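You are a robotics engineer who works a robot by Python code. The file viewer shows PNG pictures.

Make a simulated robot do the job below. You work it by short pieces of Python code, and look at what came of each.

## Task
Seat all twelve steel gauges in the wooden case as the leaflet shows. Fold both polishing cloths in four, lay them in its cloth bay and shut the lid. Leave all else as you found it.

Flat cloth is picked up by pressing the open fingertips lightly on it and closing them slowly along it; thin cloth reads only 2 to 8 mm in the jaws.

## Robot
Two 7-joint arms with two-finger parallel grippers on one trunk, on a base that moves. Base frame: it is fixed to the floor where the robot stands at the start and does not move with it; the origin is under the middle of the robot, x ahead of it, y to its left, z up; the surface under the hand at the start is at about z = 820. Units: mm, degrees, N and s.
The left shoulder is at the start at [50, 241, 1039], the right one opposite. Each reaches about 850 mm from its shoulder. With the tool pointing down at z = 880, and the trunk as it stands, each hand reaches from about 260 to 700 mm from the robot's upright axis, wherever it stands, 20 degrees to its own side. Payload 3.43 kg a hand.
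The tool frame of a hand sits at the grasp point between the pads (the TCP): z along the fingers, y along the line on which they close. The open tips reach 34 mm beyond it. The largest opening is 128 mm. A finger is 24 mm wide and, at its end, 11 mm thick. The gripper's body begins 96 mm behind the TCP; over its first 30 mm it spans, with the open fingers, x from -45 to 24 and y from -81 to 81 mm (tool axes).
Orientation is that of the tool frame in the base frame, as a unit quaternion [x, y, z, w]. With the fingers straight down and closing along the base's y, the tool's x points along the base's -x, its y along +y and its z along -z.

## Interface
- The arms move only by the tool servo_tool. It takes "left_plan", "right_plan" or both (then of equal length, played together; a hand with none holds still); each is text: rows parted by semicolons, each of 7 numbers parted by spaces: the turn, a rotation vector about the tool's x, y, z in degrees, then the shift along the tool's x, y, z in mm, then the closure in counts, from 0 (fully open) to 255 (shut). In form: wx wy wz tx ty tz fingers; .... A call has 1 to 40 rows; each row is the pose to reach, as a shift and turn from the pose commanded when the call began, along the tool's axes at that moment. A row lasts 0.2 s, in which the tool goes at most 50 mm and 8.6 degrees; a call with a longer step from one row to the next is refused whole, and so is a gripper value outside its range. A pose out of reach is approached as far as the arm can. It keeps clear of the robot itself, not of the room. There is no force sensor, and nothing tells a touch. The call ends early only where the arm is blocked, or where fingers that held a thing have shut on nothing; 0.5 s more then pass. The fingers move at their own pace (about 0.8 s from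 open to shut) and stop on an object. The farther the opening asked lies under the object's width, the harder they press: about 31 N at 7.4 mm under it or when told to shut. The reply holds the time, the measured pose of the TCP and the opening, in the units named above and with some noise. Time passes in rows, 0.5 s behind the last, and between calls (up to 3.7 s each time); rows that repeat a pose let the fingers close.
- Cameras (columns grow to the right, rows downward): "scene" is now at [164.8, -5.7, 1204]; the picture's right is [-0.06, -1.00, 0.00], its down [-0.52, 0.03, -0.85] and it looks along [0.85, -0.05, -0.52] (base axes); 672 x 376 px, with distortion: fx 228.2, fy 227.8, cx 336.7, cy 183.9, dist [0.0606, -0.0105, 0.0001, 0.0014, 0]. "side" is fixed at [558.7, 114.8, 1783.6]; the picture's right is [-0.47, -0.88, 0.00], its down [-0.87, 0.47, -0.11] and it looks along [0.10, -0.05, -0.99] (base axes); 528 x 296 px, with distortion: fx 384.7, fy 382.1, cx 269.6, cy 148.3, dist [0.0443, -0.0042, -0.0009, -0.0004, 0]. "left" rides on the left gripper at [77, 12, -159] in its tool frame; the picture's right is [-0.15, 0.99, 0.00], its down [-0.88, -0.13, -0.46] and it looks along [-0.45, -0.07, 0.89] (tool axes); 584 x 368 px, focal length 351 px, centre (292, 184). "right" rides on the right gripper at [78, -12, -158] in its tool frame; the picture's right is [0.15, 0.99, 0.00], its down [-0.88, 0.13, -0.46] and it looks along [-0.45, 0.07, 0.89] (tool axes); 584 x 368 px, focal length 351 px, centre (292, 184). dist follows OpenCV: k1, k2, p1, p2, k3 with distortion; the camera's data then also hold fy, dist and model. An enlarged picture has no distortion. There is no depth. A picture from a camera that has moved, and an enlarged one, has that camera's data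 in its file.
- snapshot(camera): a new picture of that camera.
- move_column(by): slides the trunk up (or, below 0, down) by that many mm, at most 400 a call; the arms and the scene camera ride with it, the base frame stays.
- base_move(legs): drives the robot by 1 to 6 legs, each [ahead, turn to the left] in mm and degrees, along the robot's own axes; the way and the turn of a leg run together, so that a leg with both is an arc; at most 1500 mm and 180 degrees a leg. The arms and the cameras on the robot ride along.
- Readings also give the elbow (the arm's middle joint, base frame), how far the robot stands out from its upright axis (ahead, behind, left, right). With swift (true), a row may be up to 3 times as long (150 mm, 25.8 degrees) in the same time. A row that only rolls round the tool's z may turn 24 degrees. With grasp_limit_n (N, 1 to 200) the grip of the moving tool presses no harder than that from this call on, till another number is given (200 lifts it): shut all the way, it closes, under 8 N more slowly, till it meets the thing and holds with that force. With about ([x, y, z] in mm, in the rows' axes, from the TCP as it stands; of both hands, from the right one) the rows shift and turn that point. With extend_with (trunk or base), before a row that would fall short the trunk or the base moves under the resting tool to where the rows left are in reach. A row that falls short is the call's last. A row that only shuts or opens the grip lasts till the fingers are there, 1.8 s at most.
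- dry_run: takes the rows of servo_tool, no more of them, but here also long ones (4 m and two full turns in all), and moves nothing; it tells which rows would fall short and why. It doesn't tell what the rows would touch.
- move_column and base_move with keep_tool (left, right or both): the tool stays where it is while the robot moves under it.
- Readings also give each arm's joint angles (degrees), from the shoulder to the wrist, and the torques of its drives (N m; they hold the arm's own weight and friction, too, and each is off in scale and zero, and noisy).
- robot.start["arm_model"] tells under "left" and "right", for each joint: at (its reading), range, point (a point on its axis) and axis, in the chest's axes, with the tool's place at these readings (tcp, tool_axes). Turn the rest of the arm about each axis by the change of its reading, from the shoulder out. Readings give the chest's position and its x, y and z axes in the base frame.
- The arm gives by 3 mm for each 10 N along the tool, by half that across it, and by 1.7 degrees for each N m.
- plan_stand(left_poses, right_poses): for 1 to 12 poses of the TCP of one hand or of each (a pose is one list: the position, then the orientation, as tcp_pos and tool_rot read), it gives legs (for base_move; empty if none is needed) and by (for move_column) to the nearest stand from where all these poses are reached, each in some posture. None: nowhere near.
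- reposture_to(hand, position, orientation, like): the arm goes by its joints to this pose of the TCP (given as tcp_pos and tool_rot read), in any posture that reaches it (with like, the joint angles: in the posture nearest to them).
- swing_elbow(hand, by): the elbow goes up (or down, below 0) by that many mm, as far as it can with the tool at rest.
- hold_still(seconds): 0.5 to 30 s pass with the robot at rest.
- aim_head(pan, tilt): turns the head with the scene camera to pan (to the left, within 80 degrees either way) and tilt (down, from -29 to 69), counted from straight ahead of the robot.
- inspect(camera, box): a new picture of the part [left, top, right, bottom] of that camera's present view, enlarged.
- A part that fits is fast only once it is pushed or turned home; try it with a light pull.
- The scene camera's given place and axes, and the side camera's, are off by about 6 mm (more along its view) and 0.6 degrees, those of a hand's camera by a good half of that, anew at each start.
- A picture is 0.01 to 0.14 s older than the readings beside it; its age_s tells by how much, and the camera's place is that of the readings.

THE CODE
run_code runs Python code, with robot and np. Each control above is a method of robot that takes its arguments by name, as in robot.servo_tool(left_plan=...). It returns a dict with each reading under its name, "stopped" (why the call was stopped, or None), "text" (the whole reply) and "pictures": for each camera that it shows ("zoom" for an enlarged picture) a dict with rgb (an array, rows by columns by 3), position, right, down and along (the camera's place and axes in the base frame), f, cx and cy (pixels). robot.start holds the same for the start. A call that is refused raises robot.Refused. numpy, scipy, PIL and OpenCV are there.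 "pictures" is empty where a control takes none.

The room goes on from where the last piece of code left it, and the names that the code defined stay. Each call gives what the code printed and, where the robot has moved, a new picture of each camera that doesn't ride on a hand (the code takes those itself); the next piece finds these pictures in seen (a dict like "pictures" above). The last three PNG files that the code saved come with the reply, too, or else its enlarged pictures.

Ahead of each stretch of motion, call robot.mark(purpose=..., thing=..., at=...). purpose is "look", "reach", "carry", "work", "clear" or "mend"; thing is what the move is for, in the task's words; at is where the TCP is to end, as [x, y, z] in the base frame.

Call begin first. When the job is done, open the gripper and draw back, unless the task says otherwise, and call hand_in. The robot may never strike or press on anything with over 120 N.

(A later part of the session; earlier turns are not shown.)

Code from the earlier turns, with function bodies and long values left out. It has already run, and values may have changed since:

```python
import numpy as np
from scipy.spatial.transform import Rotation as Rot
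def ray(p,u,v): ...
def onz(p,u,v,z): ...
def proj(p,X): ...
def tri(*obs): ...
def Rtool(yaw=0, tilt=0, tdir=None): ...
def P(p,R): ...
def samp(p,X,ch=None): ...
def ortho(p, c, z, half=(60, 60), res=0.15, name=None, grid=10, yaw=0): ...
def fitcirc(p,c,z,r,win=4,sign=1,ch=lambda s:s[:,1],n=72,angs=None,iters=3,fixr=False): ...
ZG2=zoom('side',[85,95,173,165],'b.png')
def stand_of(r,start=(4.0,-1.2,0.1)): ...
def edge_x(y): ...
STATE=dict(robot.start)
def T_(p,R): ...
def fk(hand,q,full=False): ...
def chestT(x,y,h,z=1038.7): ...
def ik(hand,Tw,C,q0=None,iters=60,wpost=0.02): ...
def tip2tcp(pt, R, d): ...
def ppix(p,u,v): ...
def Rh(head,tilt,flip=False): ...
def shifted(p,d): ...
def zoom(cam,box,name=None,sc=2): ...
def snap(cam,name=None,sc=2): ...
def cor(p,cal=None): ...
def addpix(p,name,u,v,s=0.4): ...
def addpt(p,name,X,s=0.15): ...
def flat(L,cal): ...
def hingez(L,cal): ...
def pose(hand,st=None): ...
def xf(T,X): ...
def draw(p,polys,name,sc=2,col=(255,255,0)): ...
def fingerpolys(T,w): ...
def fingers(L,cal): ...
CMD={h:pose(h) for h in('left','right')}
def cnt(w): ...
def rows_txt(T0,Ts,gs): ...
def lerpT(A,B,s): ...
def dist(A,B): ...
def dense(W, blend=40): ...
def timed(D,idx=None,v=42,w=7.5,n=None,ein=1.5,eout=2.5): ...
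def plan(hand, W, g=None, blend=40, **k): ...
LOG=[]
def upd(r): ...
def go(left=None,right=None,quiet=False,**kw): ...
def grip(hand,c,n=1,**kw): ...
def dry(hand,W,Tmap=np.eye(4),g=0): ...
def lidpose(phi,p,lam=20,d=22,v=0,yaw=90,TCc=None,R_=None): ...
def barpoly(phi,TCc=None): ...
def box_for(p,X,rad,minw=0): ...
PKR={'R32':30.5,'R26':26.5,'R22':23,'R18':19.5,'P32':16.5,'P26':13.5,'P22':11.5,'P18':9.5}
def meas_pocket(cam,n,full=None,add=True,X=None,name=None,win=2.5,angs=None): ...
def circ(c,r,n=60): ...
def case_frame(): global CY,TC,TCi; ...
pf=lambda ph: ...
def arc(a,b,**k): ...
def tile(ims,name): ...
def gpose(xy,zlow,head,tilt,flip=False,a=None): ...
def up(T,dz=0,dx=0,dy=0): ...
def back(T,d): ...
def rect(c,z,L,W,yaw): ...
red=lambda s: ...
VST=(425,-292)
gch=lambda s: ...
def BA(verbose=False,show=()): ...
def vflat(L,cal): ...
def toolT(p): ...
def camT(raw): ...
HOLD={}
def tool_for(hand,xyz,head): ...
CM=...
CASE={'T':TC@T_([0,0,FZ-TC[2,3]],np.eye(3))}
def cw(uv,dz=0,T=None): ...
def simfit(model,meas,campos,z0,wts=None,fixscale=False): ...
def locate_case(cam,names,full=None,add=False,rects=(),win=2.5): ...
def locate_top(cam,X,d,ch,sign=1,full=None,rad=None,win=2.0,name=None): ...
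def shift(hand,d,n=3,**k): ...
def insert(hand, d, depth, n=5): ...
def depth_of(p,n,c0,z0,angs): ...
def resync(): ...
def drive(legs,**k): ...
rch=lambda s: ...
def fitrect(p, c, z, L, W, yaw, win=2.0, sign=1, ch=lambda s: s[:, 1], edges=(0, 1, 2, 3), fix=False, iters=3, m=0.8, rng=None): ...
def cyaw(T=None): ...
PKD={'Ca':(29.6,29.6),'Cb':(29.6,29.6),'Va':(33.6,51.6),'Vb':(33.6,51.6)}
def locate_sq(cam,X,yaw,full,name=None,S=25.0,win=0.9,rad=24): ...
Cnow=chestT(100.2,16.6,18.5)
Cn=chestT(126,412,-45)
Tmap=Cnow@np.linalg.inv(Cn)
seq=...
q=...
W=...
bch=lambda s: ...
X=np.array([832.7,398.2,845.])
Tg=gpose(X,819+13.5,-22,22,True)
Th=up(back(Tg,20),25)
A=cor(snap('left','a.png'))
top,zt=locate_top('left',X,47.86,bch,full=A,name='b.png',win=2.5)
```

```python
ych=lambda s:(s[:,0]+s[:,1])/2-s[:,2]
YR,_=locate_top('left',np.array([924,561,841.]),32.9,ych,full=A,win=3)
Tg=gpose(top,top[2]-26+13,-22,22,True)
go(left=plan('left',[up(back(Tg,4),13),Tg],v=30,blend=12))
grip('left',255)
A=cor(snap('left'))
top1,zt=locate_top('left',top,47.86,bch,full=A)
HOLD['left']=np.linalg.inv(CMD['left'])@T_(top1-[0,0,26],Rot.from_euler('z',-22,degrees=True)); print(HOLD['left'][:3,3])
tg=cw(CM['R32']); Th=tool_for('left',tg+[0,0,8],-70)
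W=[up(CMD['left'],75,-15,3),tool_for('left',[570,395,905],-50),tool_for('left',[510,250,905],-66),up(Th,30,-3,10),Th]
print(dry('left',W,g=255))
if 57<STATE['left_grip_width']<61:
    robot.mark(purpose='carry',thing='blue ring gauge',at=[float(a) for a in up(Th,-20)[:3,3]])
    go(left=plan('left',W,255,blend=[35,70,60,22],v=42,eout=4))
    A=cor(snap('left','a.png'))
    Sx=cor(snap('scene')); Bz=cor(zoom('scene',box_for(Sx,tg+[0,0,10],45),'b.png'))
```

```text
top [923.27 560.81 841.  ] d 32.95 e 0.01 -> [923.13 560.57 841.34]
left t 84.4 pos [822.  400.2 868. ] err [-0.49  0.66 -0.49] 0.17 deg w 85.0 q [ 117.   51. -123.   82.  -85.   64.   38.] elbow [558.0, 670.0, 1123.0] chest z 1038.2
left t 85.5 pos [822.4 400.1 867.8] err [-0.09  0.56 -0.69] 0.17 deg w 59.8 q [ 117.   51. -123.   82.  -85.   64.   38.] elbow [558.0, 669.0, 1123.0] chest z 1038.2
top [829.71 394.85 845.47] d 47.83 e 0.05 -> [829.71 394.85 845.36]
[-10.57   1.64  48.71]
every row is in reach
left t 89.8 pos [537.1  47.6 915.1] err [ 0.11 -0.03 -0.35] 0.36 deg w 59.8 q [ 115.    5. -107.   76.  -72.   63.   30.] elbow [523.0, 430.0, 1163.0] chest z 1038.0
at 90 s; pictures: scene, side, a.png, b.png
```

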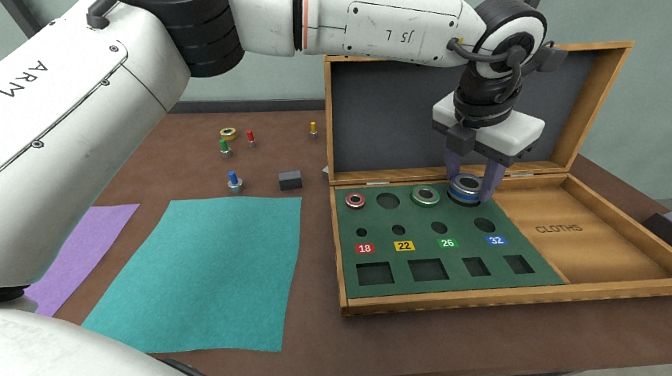

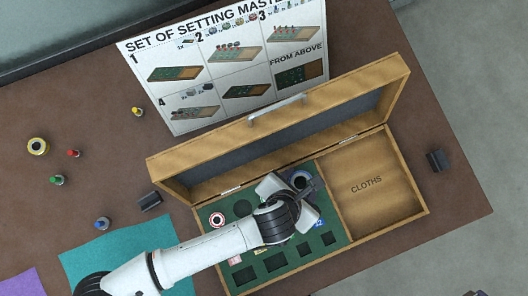

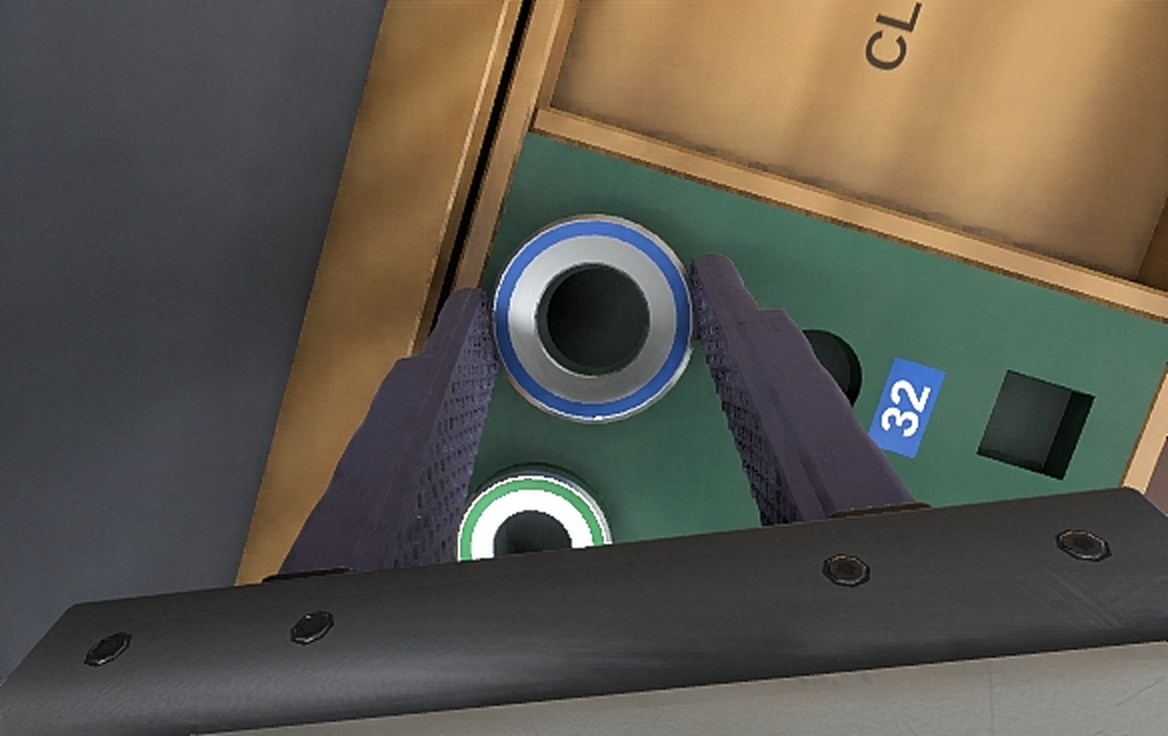

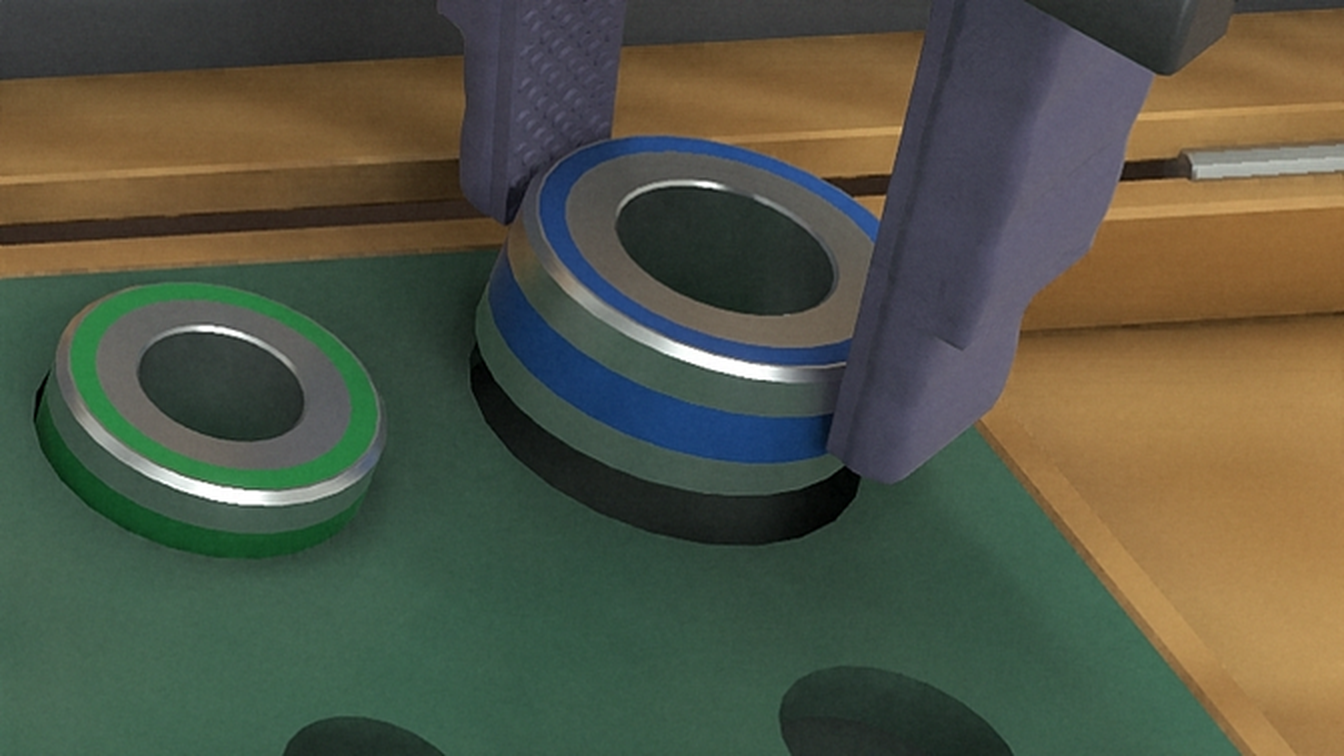

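```python
def fit_rect_pocket(cam,n,full,edges=(0,1,2,3),win=3,rng=None):
    if isinstance(n,tuple): n,edges=n[0],n[1]
    X=cw(CM[n]); z=cor(zoom(cam,box_for(full,X,max(PKD[n])*0.7+4)))
    c,yw,L,W_,e=fitrect(z,X,X[2],*PKD[n],cyaw(),win=win,edges=edges,fix=len(edges)<4,iters=4,rng=rng); print('  ',n,c[:2],'yaw %.2f L %.2f W %.2f e %.2f'%(yw,L,W_,e),'off',(c-X)[:2]); return c,yw,L,W_,e
def locate_case(cam,names,full=None,add=False,win=3):
    full=full or cor(snap(cam)); mod=[];me=[]; z0=CASE['T'][2,3]
    for n in names:
        key=n[0] if isinstance(n,tuple) else n
        if key in PKD:
            c,yw,L,W_,e=fit_rect_pocket(cam,n,full,win=win)
        else:
            angs=np.arange(n[1],n[2],3) if isinstance(n,tuple) else None
            X=cw(CM[key]); z=cor(zoom(cam,box_for(full,X,PKR[key]+5)))
            c,r,e=fitcirc(z,X,z0,PKR[key]-(0.08 if key[0]=='R' else 0),win=win,angs=angs,fixr=angs is not None,iters=4)
            print('  ',key,c[:2],'d %.2f e %.2f'%(2*r,e),'off',(c-X)[:2])
        if e<0.15: mod.append(CM[key]); me.append(c)
    T,resid=simfit(mod,me,full['position'],z0); print('case',T[:3,3],'yaw %.2f'%cyaw(T),'resid',resid)
    return T
print('mount',(np.linalg.inv(pose('left'))@camT(A['raw']))[:3,3],(np.linalg.inv(pose('right'))@camT(snap('right')))[:3,3])
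Tc=locate_case('left',['Ca',('P32',-185,-70)],A,win=4)
top,zt=locate_top('left',xf(pose('left')@HOLD['left'],[0,0,26])[0],47.86,bch,full=A)
tgt=cw(CM['R32'],T=Tc); d=tgt-(top-[0,0,26]); print('target',tgt,'delta',d)
Tsc=locate_case('scene',['P32','P26','P18','R22','Ca','Vb'],Sx,win=4)
c,r,e=fitcirc(Bz,top,top[2]-Tc[2,3]+Tsc[2,3],23.93,win=3,sign=1,ch=bch,angs=np.arange(-60,190,4),fixr=True); print('scene: ring',c,e,'delta',cw(CM['R32'],T=Tsc)-c)
```

```text
mount [  78.48   12.71 -158.61] [  78.13  -11.99 -158.31]
   Ca [390.46  41.09] yaw -4.57 L 29.47 W 29.44 e 0.02 off [-1.9  -2.63]
   P32 [464.56  42.23] d 33.00 e 0.05 off [-2.01 -2.61]
case [588.48  37.54 858.  ] yaw -4.53 resid [0. 0.]
top [538.28  37.71 891.97] d 47.93 e 0.05 -> [538.27  37.7  892.25]
target [536.24  36.56 858.  ] delta [-2.03 -1.14 -8.25]
   P32 [465.38  43.21] d 32.91 e 0.05 off [-1.19 -1.63]
   P26 [471.71 122.78] d 26.95 e 0.04 off [-1.2  -1.81]
   P18 [482.64 258.98] d 19.00 e 0.04 off [-1.11 -2.17]
   R22 [548.96 188.6 ] d 45.78 e 0.05 off [-1.42 -2.06]
   Ca [391.25  42.06] yaw -4.55 L 29.51 W 29.50 e 0.02 off [-1.12 -1.66]
   Vb [408.55 257.82] yaw -4.63 L 33.53 W 51.48 e 0.02 off [-0.92 -2.22]
case [589.89  37.62 857.49] yaw -4.58 resid [0.05 0.05 0.05 0.06 0.09 0.07]
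scene: ring [540.61  37.32 891.74] 0.05079878882782296 delta [ -2.97  -0.64 -34.25]
at 90 s; pictures: 292_zoom.png, 293_zoom.png, 294_zoom.png
```

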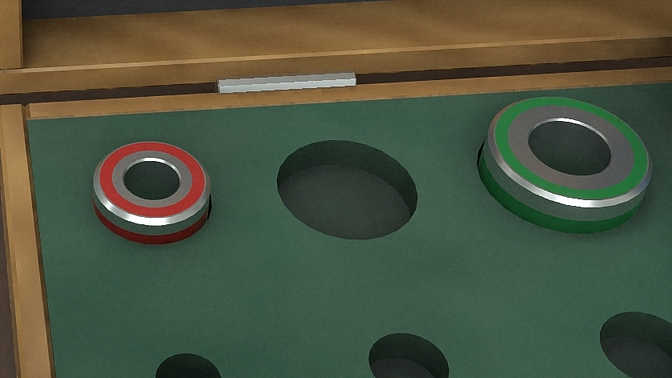

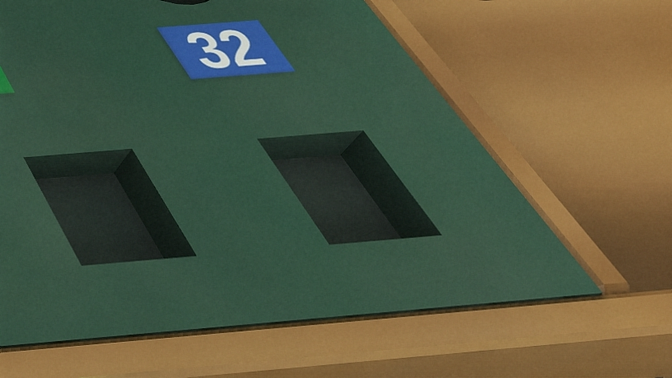

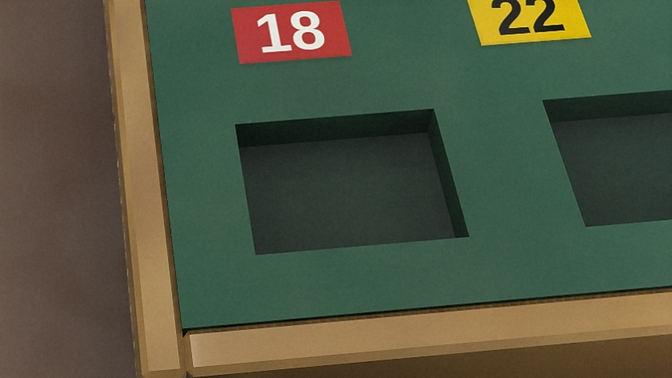

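```python
CASE['T']=Tc
def seat_ring(hand,top,d,h,dia,ch,depth,openw,what):
    insert(hand,d,depth)
    A=cor(snap(hand))
    top2,zt=locate_top(hand,top+d-[0,0,depth],dia,ch,full=A); dep=CASE['T'][2,3]-(top2[2]-h); print('bottom below felt',dep)
    if dep>depth-2:
        robot.mark(purpose='clear',thing=what,at=[float(a) for a in up(CMD[hand],45)[:3,3]])
        grip(hand,cnt(openw),quiet=True)
        A=cor(snap(hand))
        top3,zt=locate_top(hand,top2-[0,0,1],dia,ch,full=A,name='a.png'); print('released; bottom below felt',CASE['T'][2,3]-(top3[2]-h))
seat_ring('left',top,d,26,47.86,bch,11.3,70,'blue ring gauge')
```

```text
left t 91.2 pos [535.2  46.5 896.2] err [0.24 0.   0.3 ] 0.23 deg w 59.8 q [ 114.    4. -110.   77.  -73.   60.   31.] elbow [524.0, 426.0, 1159.0] chest z 1038.4
top [536.53  36.55 872.7 ] d 47.99 e 0.05 -> [536.51  36.53 873.26]
bottom below felt 10.744448384393422
top [536.57  36.37 872.26] d 48.01 e 0.01 -> [536.55  36.35 872.87]
released; bottom below felt 11.133197836557542
at 92 s; pictures: scene, side, a.png
```

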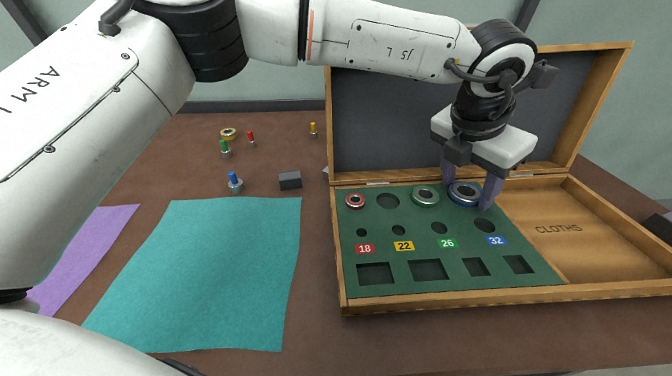

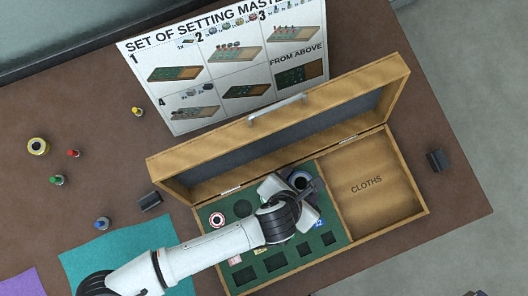

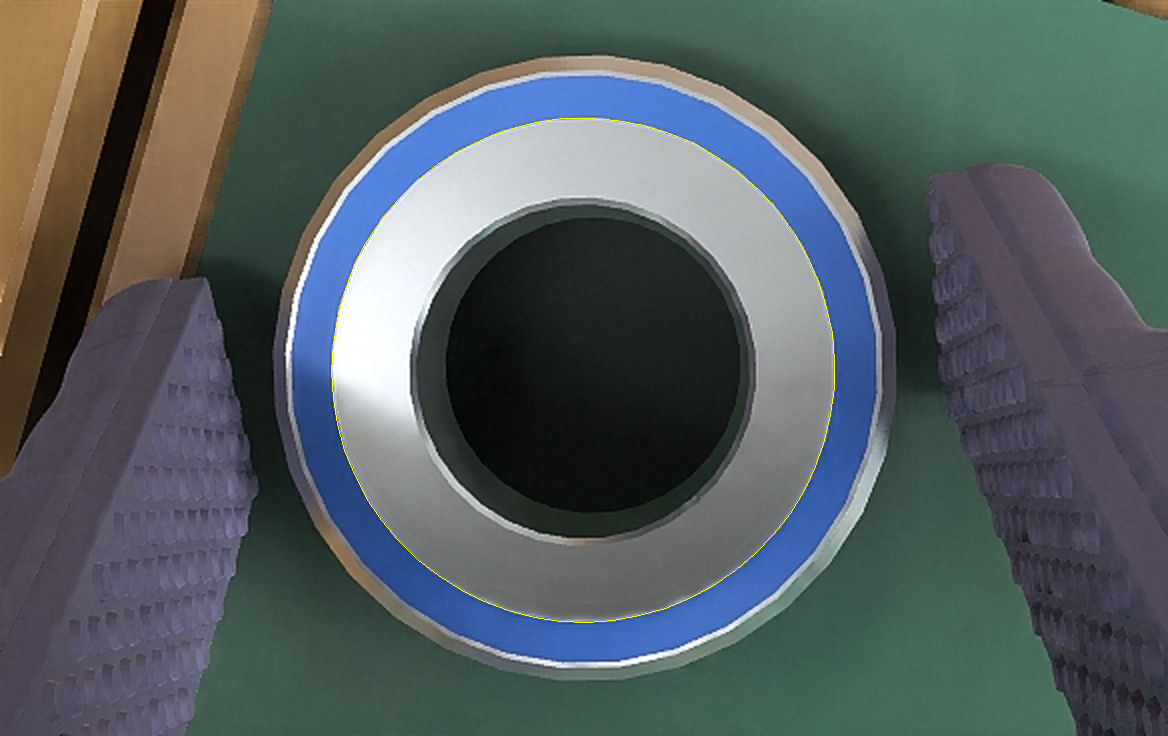

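```python
def biased(hand,T): return T@T_([0,1.2 if hand=='left' else 0,0],np.eye(3))
Tg=biased('left',gpose(YR,819+10,0,22,True)); Th=up(back(Tg,20),30)
robot.mark(purpose='reach',thing='yellow ring gauge',at=[float(a) for a in Tg[:3,3]])
W=[up(CMD['left'],45,-4,12),gpose((510,250),910,-66,22,True),gpose((590,420),920,-40,22,True),up(Th,20,-70,-20),Th]
print(dry('left',W))
go(left=plan('left',W,None,blend=[22,70,70,40],v=44))
A=cor(snap('left','a.png'))
top,zt=locate_top('left',YR,32.9,ych,full=A,win=2.5)
Sx=cor(snap('scene')); Bz=cor(zoom('scene',[335,170,495,225],'b.png'))
```

```text
every row is in reach
left t 96.2 pos [906.8 559.8 912.8] err [-0.18  0.43 -0.76] 0.15 deg w 69.5 q [ 118.   56. -121.   59.  -84.   73.   32.] elbow [550.0, 694.0, 1117.0] chest z 1038.3
top [923.32 560.58 841.34] d 32.91 e 0.01 -> [923.32 560.57 841.39]
at 96 s; pictures: scene, side, a.png, b.png
```

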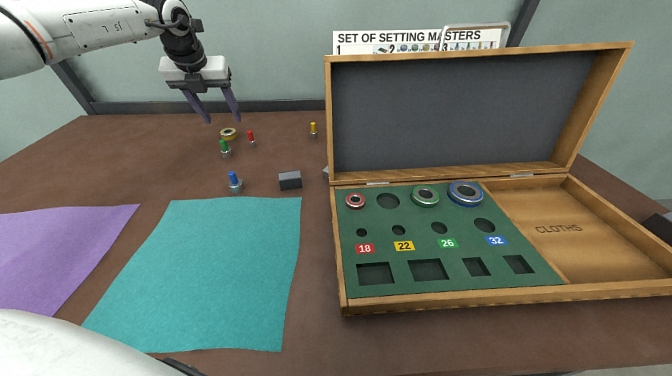

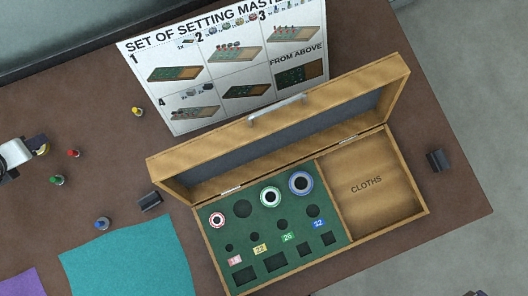

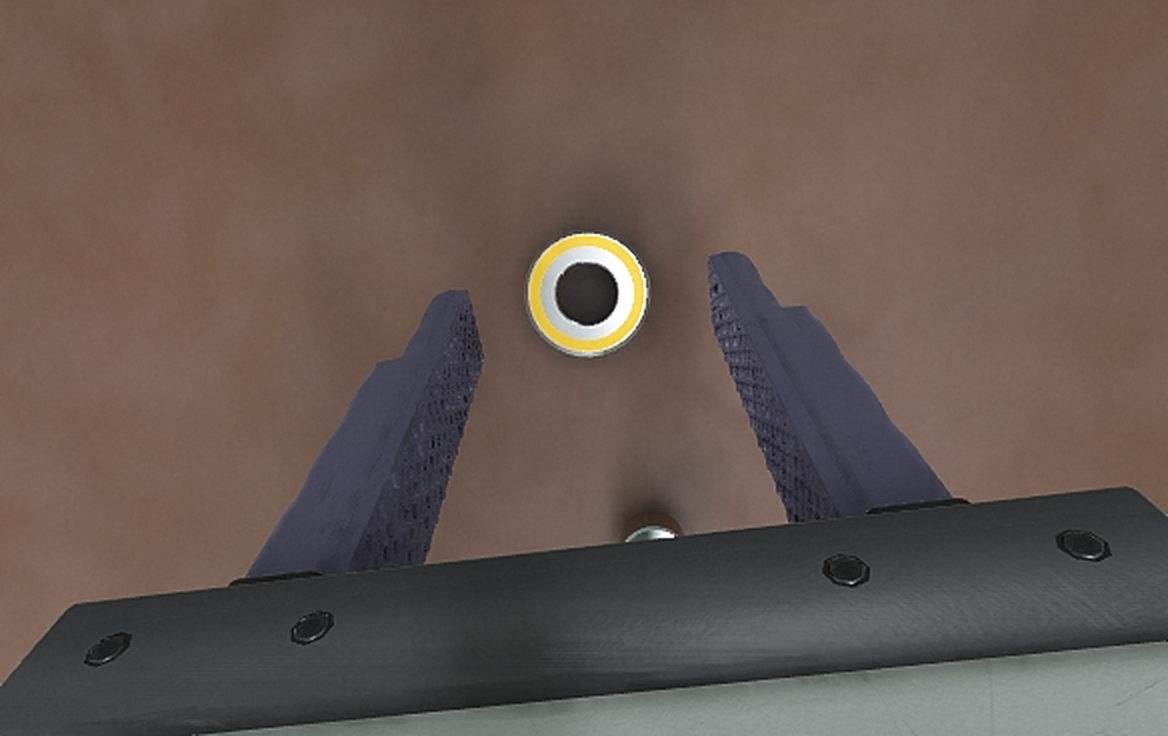

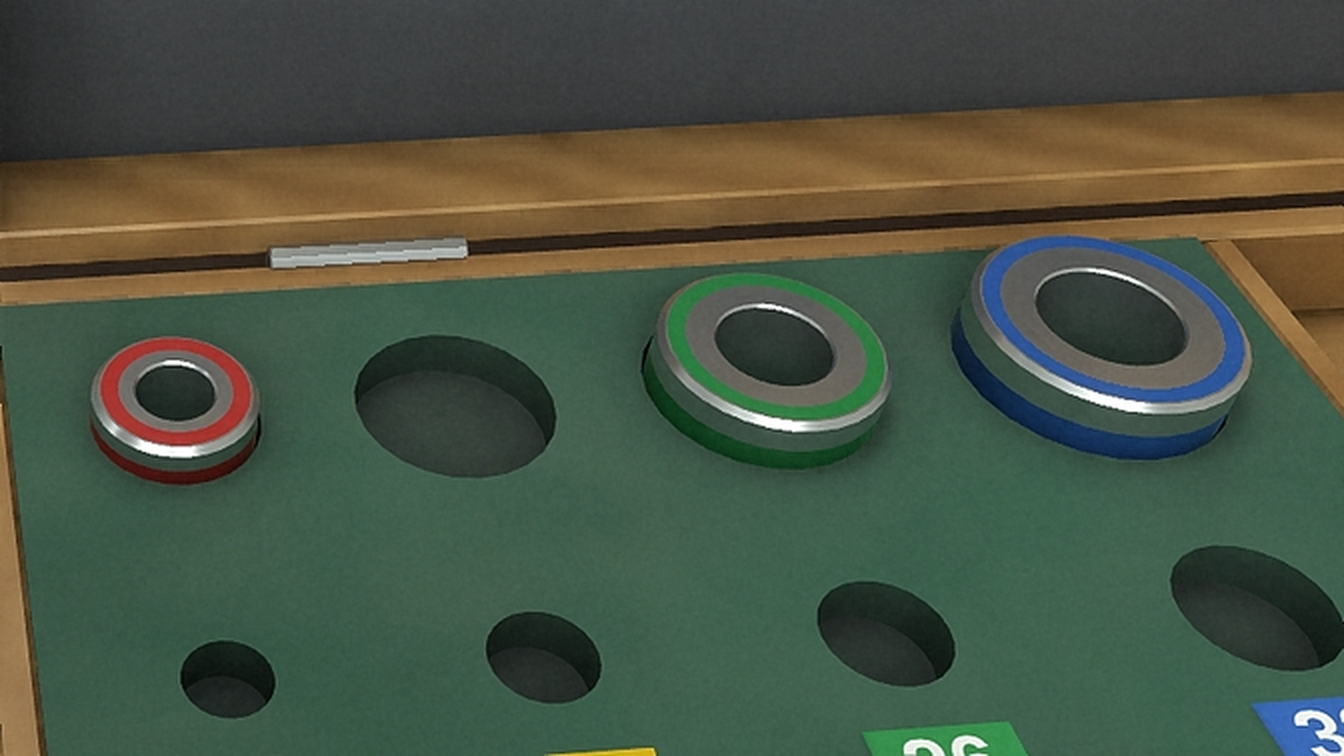

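```python
Tg=biased('left',gpose(top,top[2]-22+10,0,22,True))
go(left=plan('left',[up(back(Tg,4),13),Tg],v=30,blend=12))
grip('left',255)
A=cor(snap('left'))
top1,zt=locate_top('left',top,32.9,ych,full=A)
HOLD['left']=np.linalg.inv(CMD['left'])@T_(top1-[0,0,22],Rot.from_euler('z',0,degrees=True)); print(HOLD['left'][:3,3])
tg=cw(CM['R22']); Th=tool_for('left',tg+[0,0,8],-75)
W=[up(CMD['left'],80,-10,0),tool_for('left',[590,420,905],-45),tool_for('left',[535,290,905],-70),up(Th,32,-2,6),Th]
print(dry('left',W,g=255))
if 42<STATE['left_grip_width']<46:
    robot.mark(purpose='carry',thing='yellow ring gauge',at=[float(a) for a in up(Th,-18)[:3,3]])
    go(left=plan('left',W,255,blend=[30,70,50,22],v=42,eout=4))
    A=cor(snap('left','a.png'))
```

```text
left t 97.3 pos [915.1 559.7 864.8] err [ 0.44  0.33 -0.61] 0.26 deg w 69.5 q [ 112.   56. -121.   58.  -84.   67.   32.] elbow [556.0, 691.0, 1099.0] chest z 1038.3
left t 98.5 pos [914.3 559.9 864.8] err [-0.36  0.53 -0.61] 0.10 deg w 44.3 q [ 112.   56. -121.   58.  -85.   67.   32.] elbow [556.0, 691.0, 1099.0] chest z 1038.3
top [923.32 557.99 841.39] d 32.90 e 0.01 -> [923.32 557.99 841.42]
[-9.21  1.39 45.88]
every row is in reach
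left t 102.6 pos [547.3 197.  911.7] err [-0.04  0.2  -0.29] 0.33 deg w 44.3 q [ 122.   33. -111.  108.  -76.   60.   28.] elbow [556.0, 579.0, 1173.0] chest z 1038.0
at 103 s; pictures: scene, side, a.png
```

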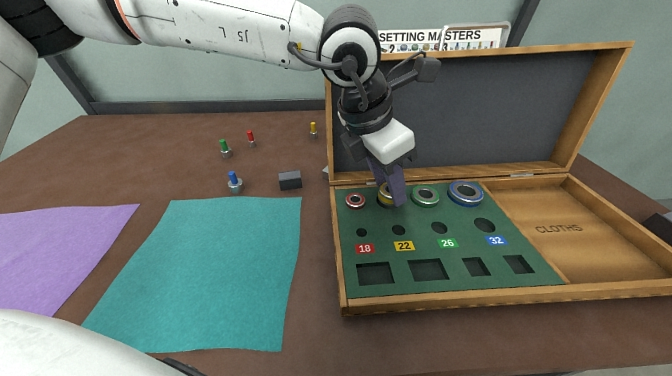

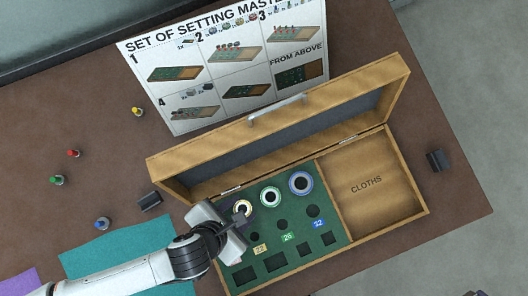

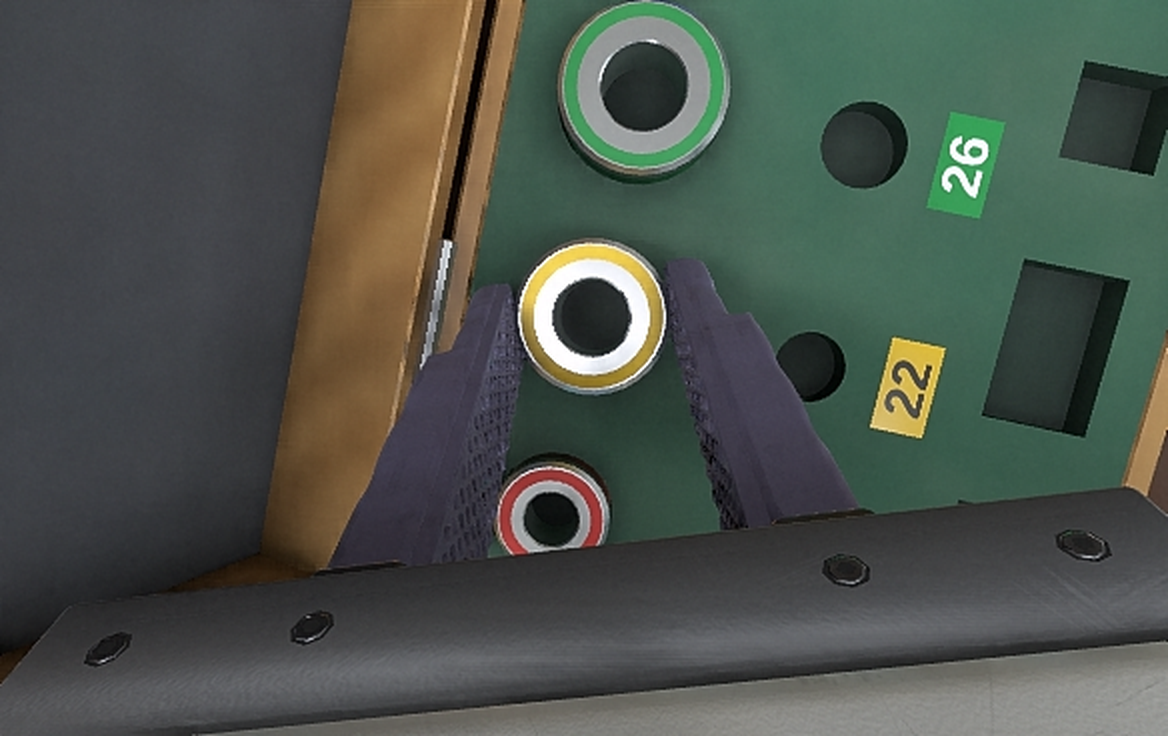

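```python
def biased(hand,T): return T@T_([0,-1.4 if hand=='left' else 0,0],np.eye(3))
Tc=locate_case('left',['Va','P26',('P22',-260,-60)],A,win=3)
top,zt=locate_top('left',xf(pose('left')@HOLD['left'],[0,0,22])[0],32.9,ych,full=A)
tgt=cw(CM['R22'],T=Tc); d=tgt-(top-[0,0,22]); print('target',tgt,'delta',d)
g_,_=locate_top('left',cw(CM['R26'],14,Tc),39.88,gch,full=A); print('green top over felt',g_[2]-Tc[2,3])
CASE['T']=Tc
if np.hypot(d[0],d[1])<3: seat_ring('left',top,d,22,32.9,ych,8.7,55,'yellow ring gauge')
```

```text
Va [401.39 177.75] yaw -4.57 L 33.47 W 51.40 e 0.02 off [0.34 0.07]
   P26 [471.   122.19] d 26.92 e 0.05 off [0.22 0.19]
   P22 [476.74 193.72] d 23.00 e 0.01 off [ 0.28 -0.05]
case [588.49  37.49 857.52] yaw -4.56 resid [0.05 0.05 0.06]
top [548.06 186.1  887.69] d 33.06 e 0.01 -> [548.02 186.07 888.65]
target [548.34 188.06 857.52] delta [ 0.32  1.99 -9.13]
top [542.17 116.   871.52] d 39.76 e 0.01 -> [542.18 115.81 870.86]
green top over felt 13.339984754647048
left t 103.9 pos [547.9 199.  896.1] err [0.24 0.21 1.94] 0.14 deg w 44.3 q [ 120.   33. -112.  109.  -78.   59.   29.] elbow [559.0, 579.0, 1167.0] chest z 1038.1
top [548.67 188.16 870.82] d 33.26 e 0.00 -> [548.58 188.11 873.01]
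bottom below felt 6.515230599987035
at 104 s; pictures: scene, side, 320_zoom.png, 321_zoom.png, 324_zoom.png
```

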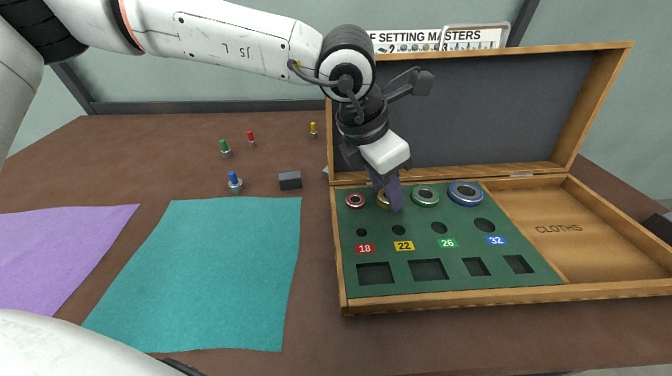

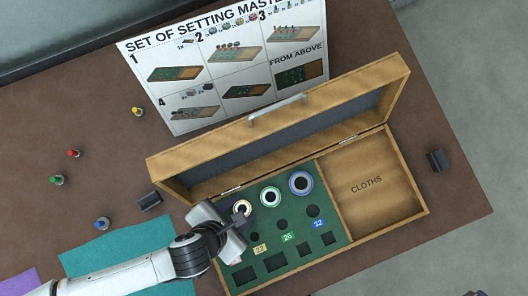

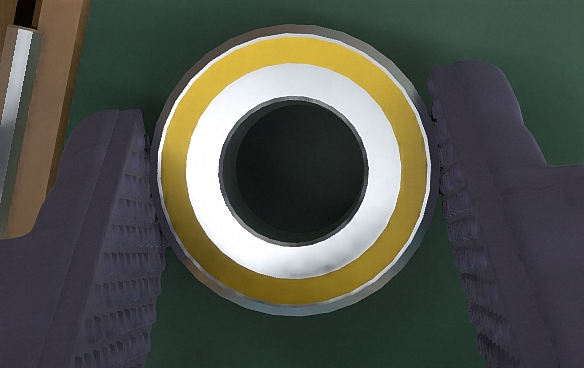

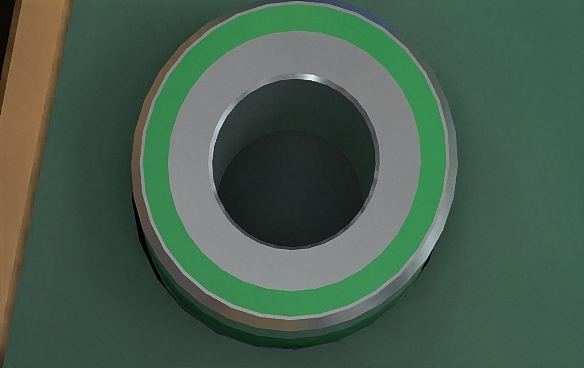

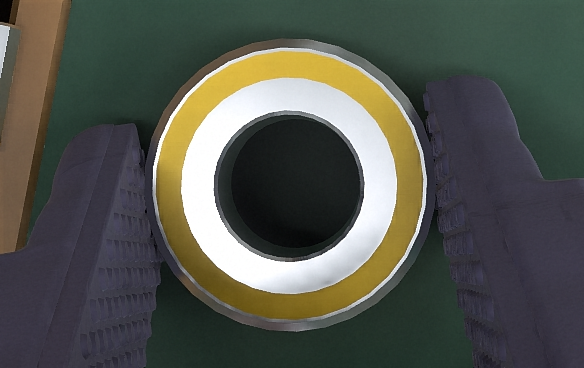

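```python
Sx=cor(snap('scene')); Bz=cor(zoom('scene',box_for(Sx,tgt+[0,0,8],40)))
draw(Bz,fingerpolys(pose('left'),44.3),'b.png')
A=snap('left','a.png'); print(STATE['left_joint torques'],LOG[-2].split('\n')[5],toolT(A)[:3,3])
```

```text
[7.19, -0.38, 6.92, -2.81, -0.03, -0.04, 0.09] left_joint torques: [8.74, -0.59, 9.04, -3.47, -0.3, -0.7, 0.07] [545.77 198.48 895.93]
at 104 s; pictures: b.png, a.png
```

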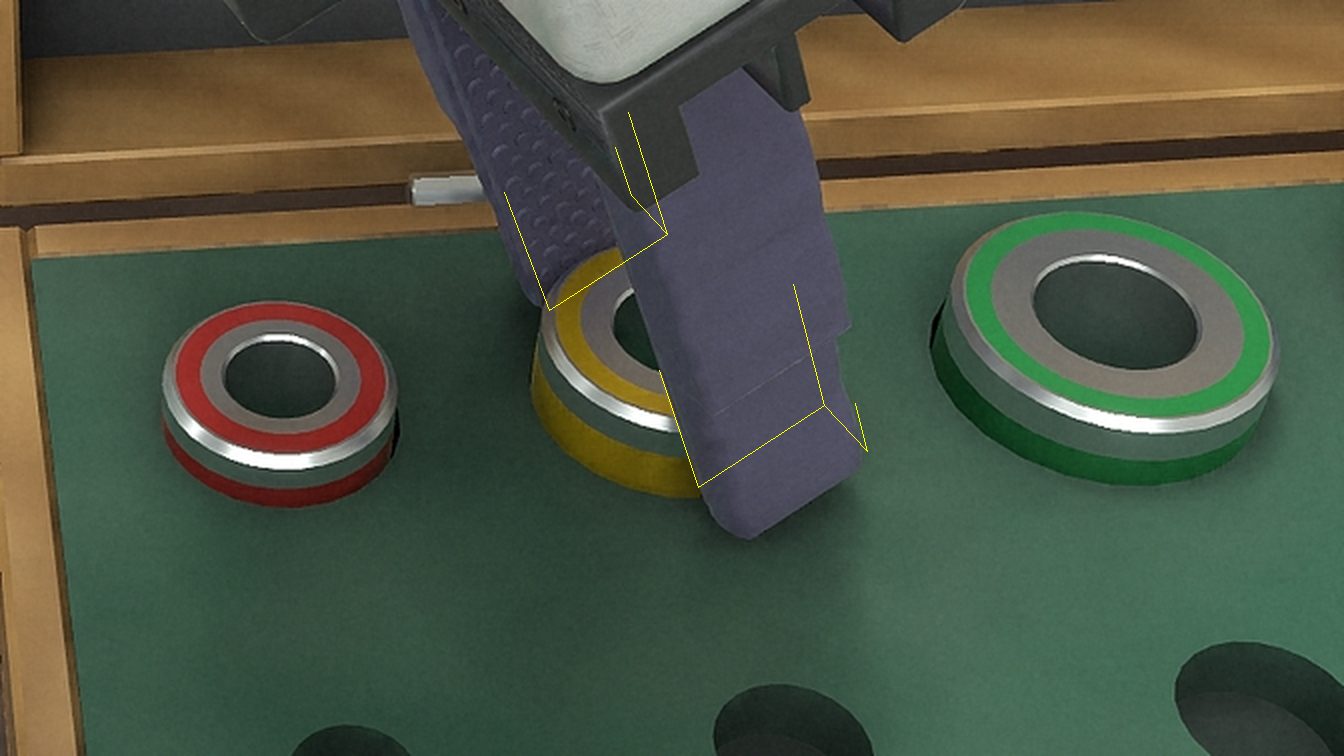

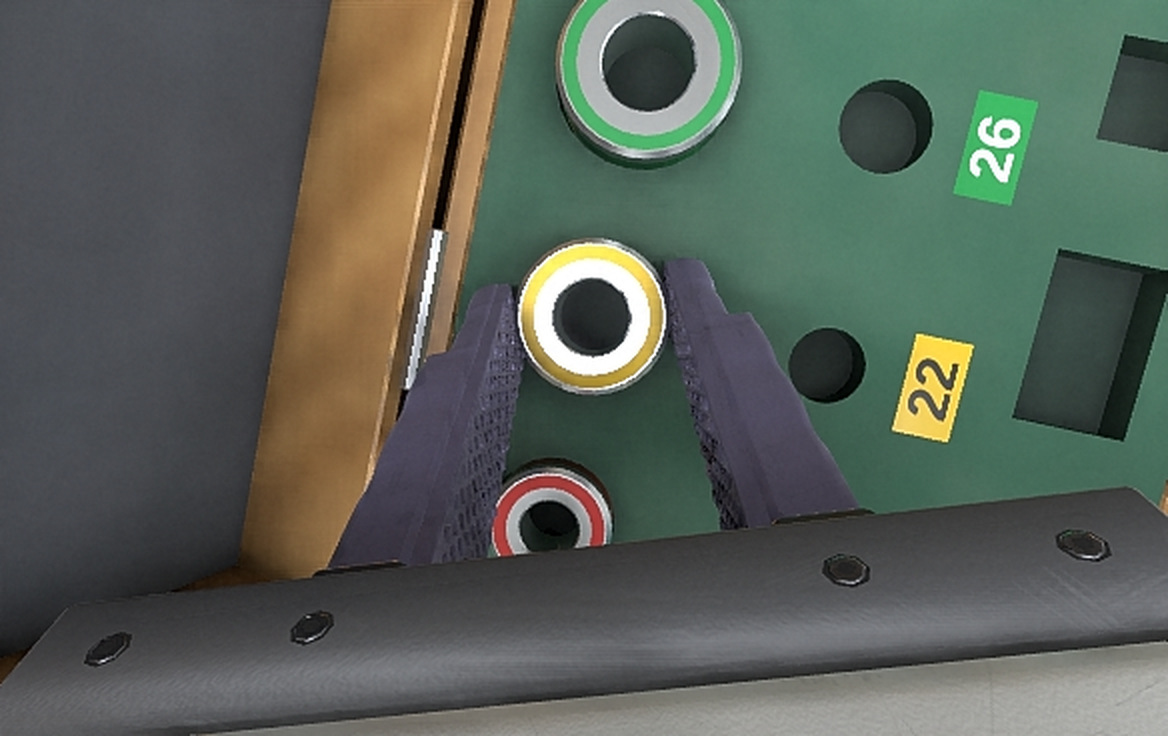

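```python
robot.mark(purpose='clear',thing='yellow ring gauge',at=[float(a) for a in up(CMD['left'],45)[:3,3]])
T=up(CMD['left'],2.5); go(left=([T,T,T],[cnt(55)]*3))
A=cor(snap('left'))
top3,zt=locate_top('left',tgt+[0,0,11],32.9,ych,full=A,name='a.png'); print('top over felt',top3[2]-Tc[2,3])
Bz=cor(zoom('scene',box_for(Sx,tgt+[0,0,8],40),'b.png'))
```

```text
left t 104.9 pos [547.6 199.1 896.8] err [-0.06  0.31  0.14] 0.14 deg w 54.4 q [ 120.   33. -112.  109.  -78.   59.   29.] elbow [559.0, 579.0, 1167.0] chest z 1038.0
top [548.54 187.35 868.52] d 33.07 e 0.01 -> [548.49 187.33 869.61]
top over felt 12.081898982016355
at 105 s; pictures: scene, side, a.png, b.png
```

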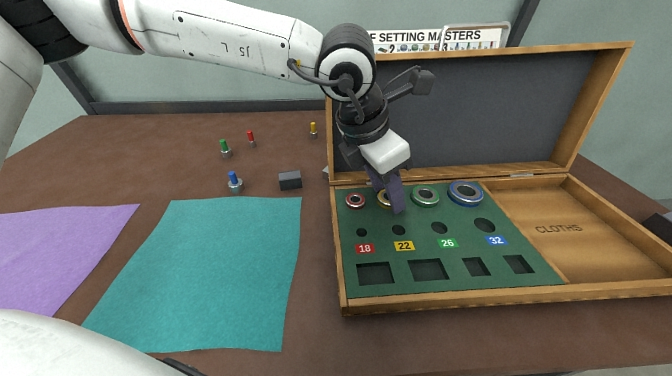

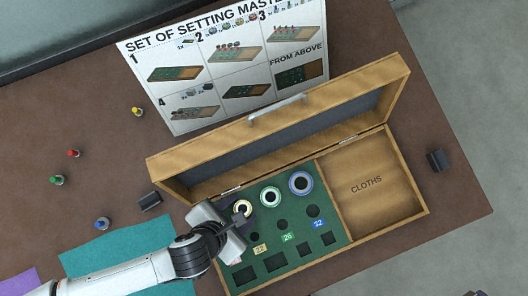

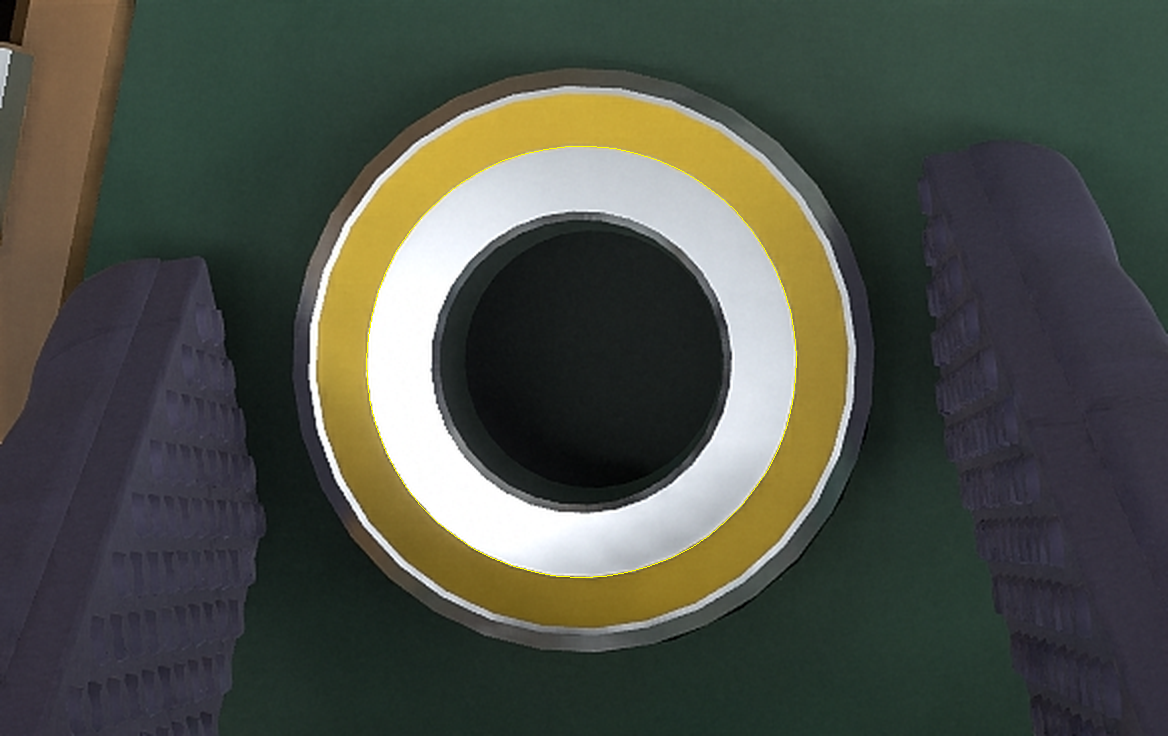

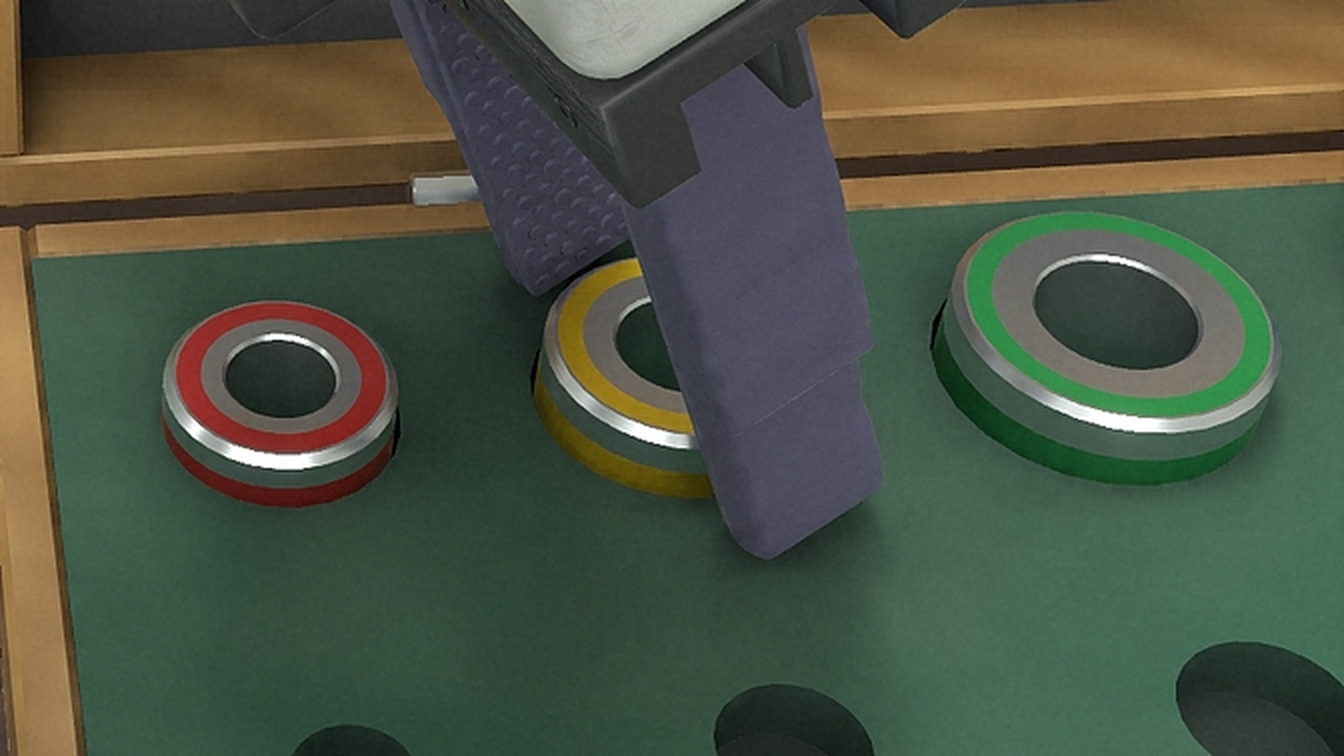

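```python
PL_={'P32':np.array([677.5,502.8,867.]),'P26':np.array([823,549,867.]),'P18':np.array([862.7,486,867.]),'P22':onz(cor(ZG2),286,63,867)+[-2.2,-2,0]}; print(PL_)
def plug_pose(xy,head,tilt=22): return biased('left',gpose(xy,819+25,head,tilt,True,a=6))
Tg=plug_pose(PL_['P32'],-35); Th=up(back(Tg,15),25)
W=[up(CMD['left'],45,-4,12),gpose((560,370),905,-60,22,True),up(Th,12,-25,-25),Th]
print(dry('left',W+[Tg]))
robot.mark(purpose='reach',thing='blue plug gauge',at=[float(a) for a in Tg[:3,3]])
go(left=plan('left',W,[None,cnt(40),None,None],blend=[22,70,25],v=42))
A=cor(snap('left','a.png'))
z=cor(zoom('left',box_for(A,PL_['P32']-[0,0,20],24),'b.png'))
```

```text
{'P32': array([677.5, 502.8, 867. ]), 'P26': array([823., 549., 867.]), 'P18': array([862.7, 486. , 867. ]), 'P22': array([884.77, 306.  , 867.  ])}
every row is in reach
left t 107.7 pos [668.  512.4 918.3] err [ 0.18  1.12 -0.63] 0.04 deg w 40.3 q [ 133.   87. -114.  121.  -90.   86.   30.] elbow [461.0, 819.0, 1054.0] chest z 1038.1
at 108 s; pictures: scene, side, a.png, b.png
```

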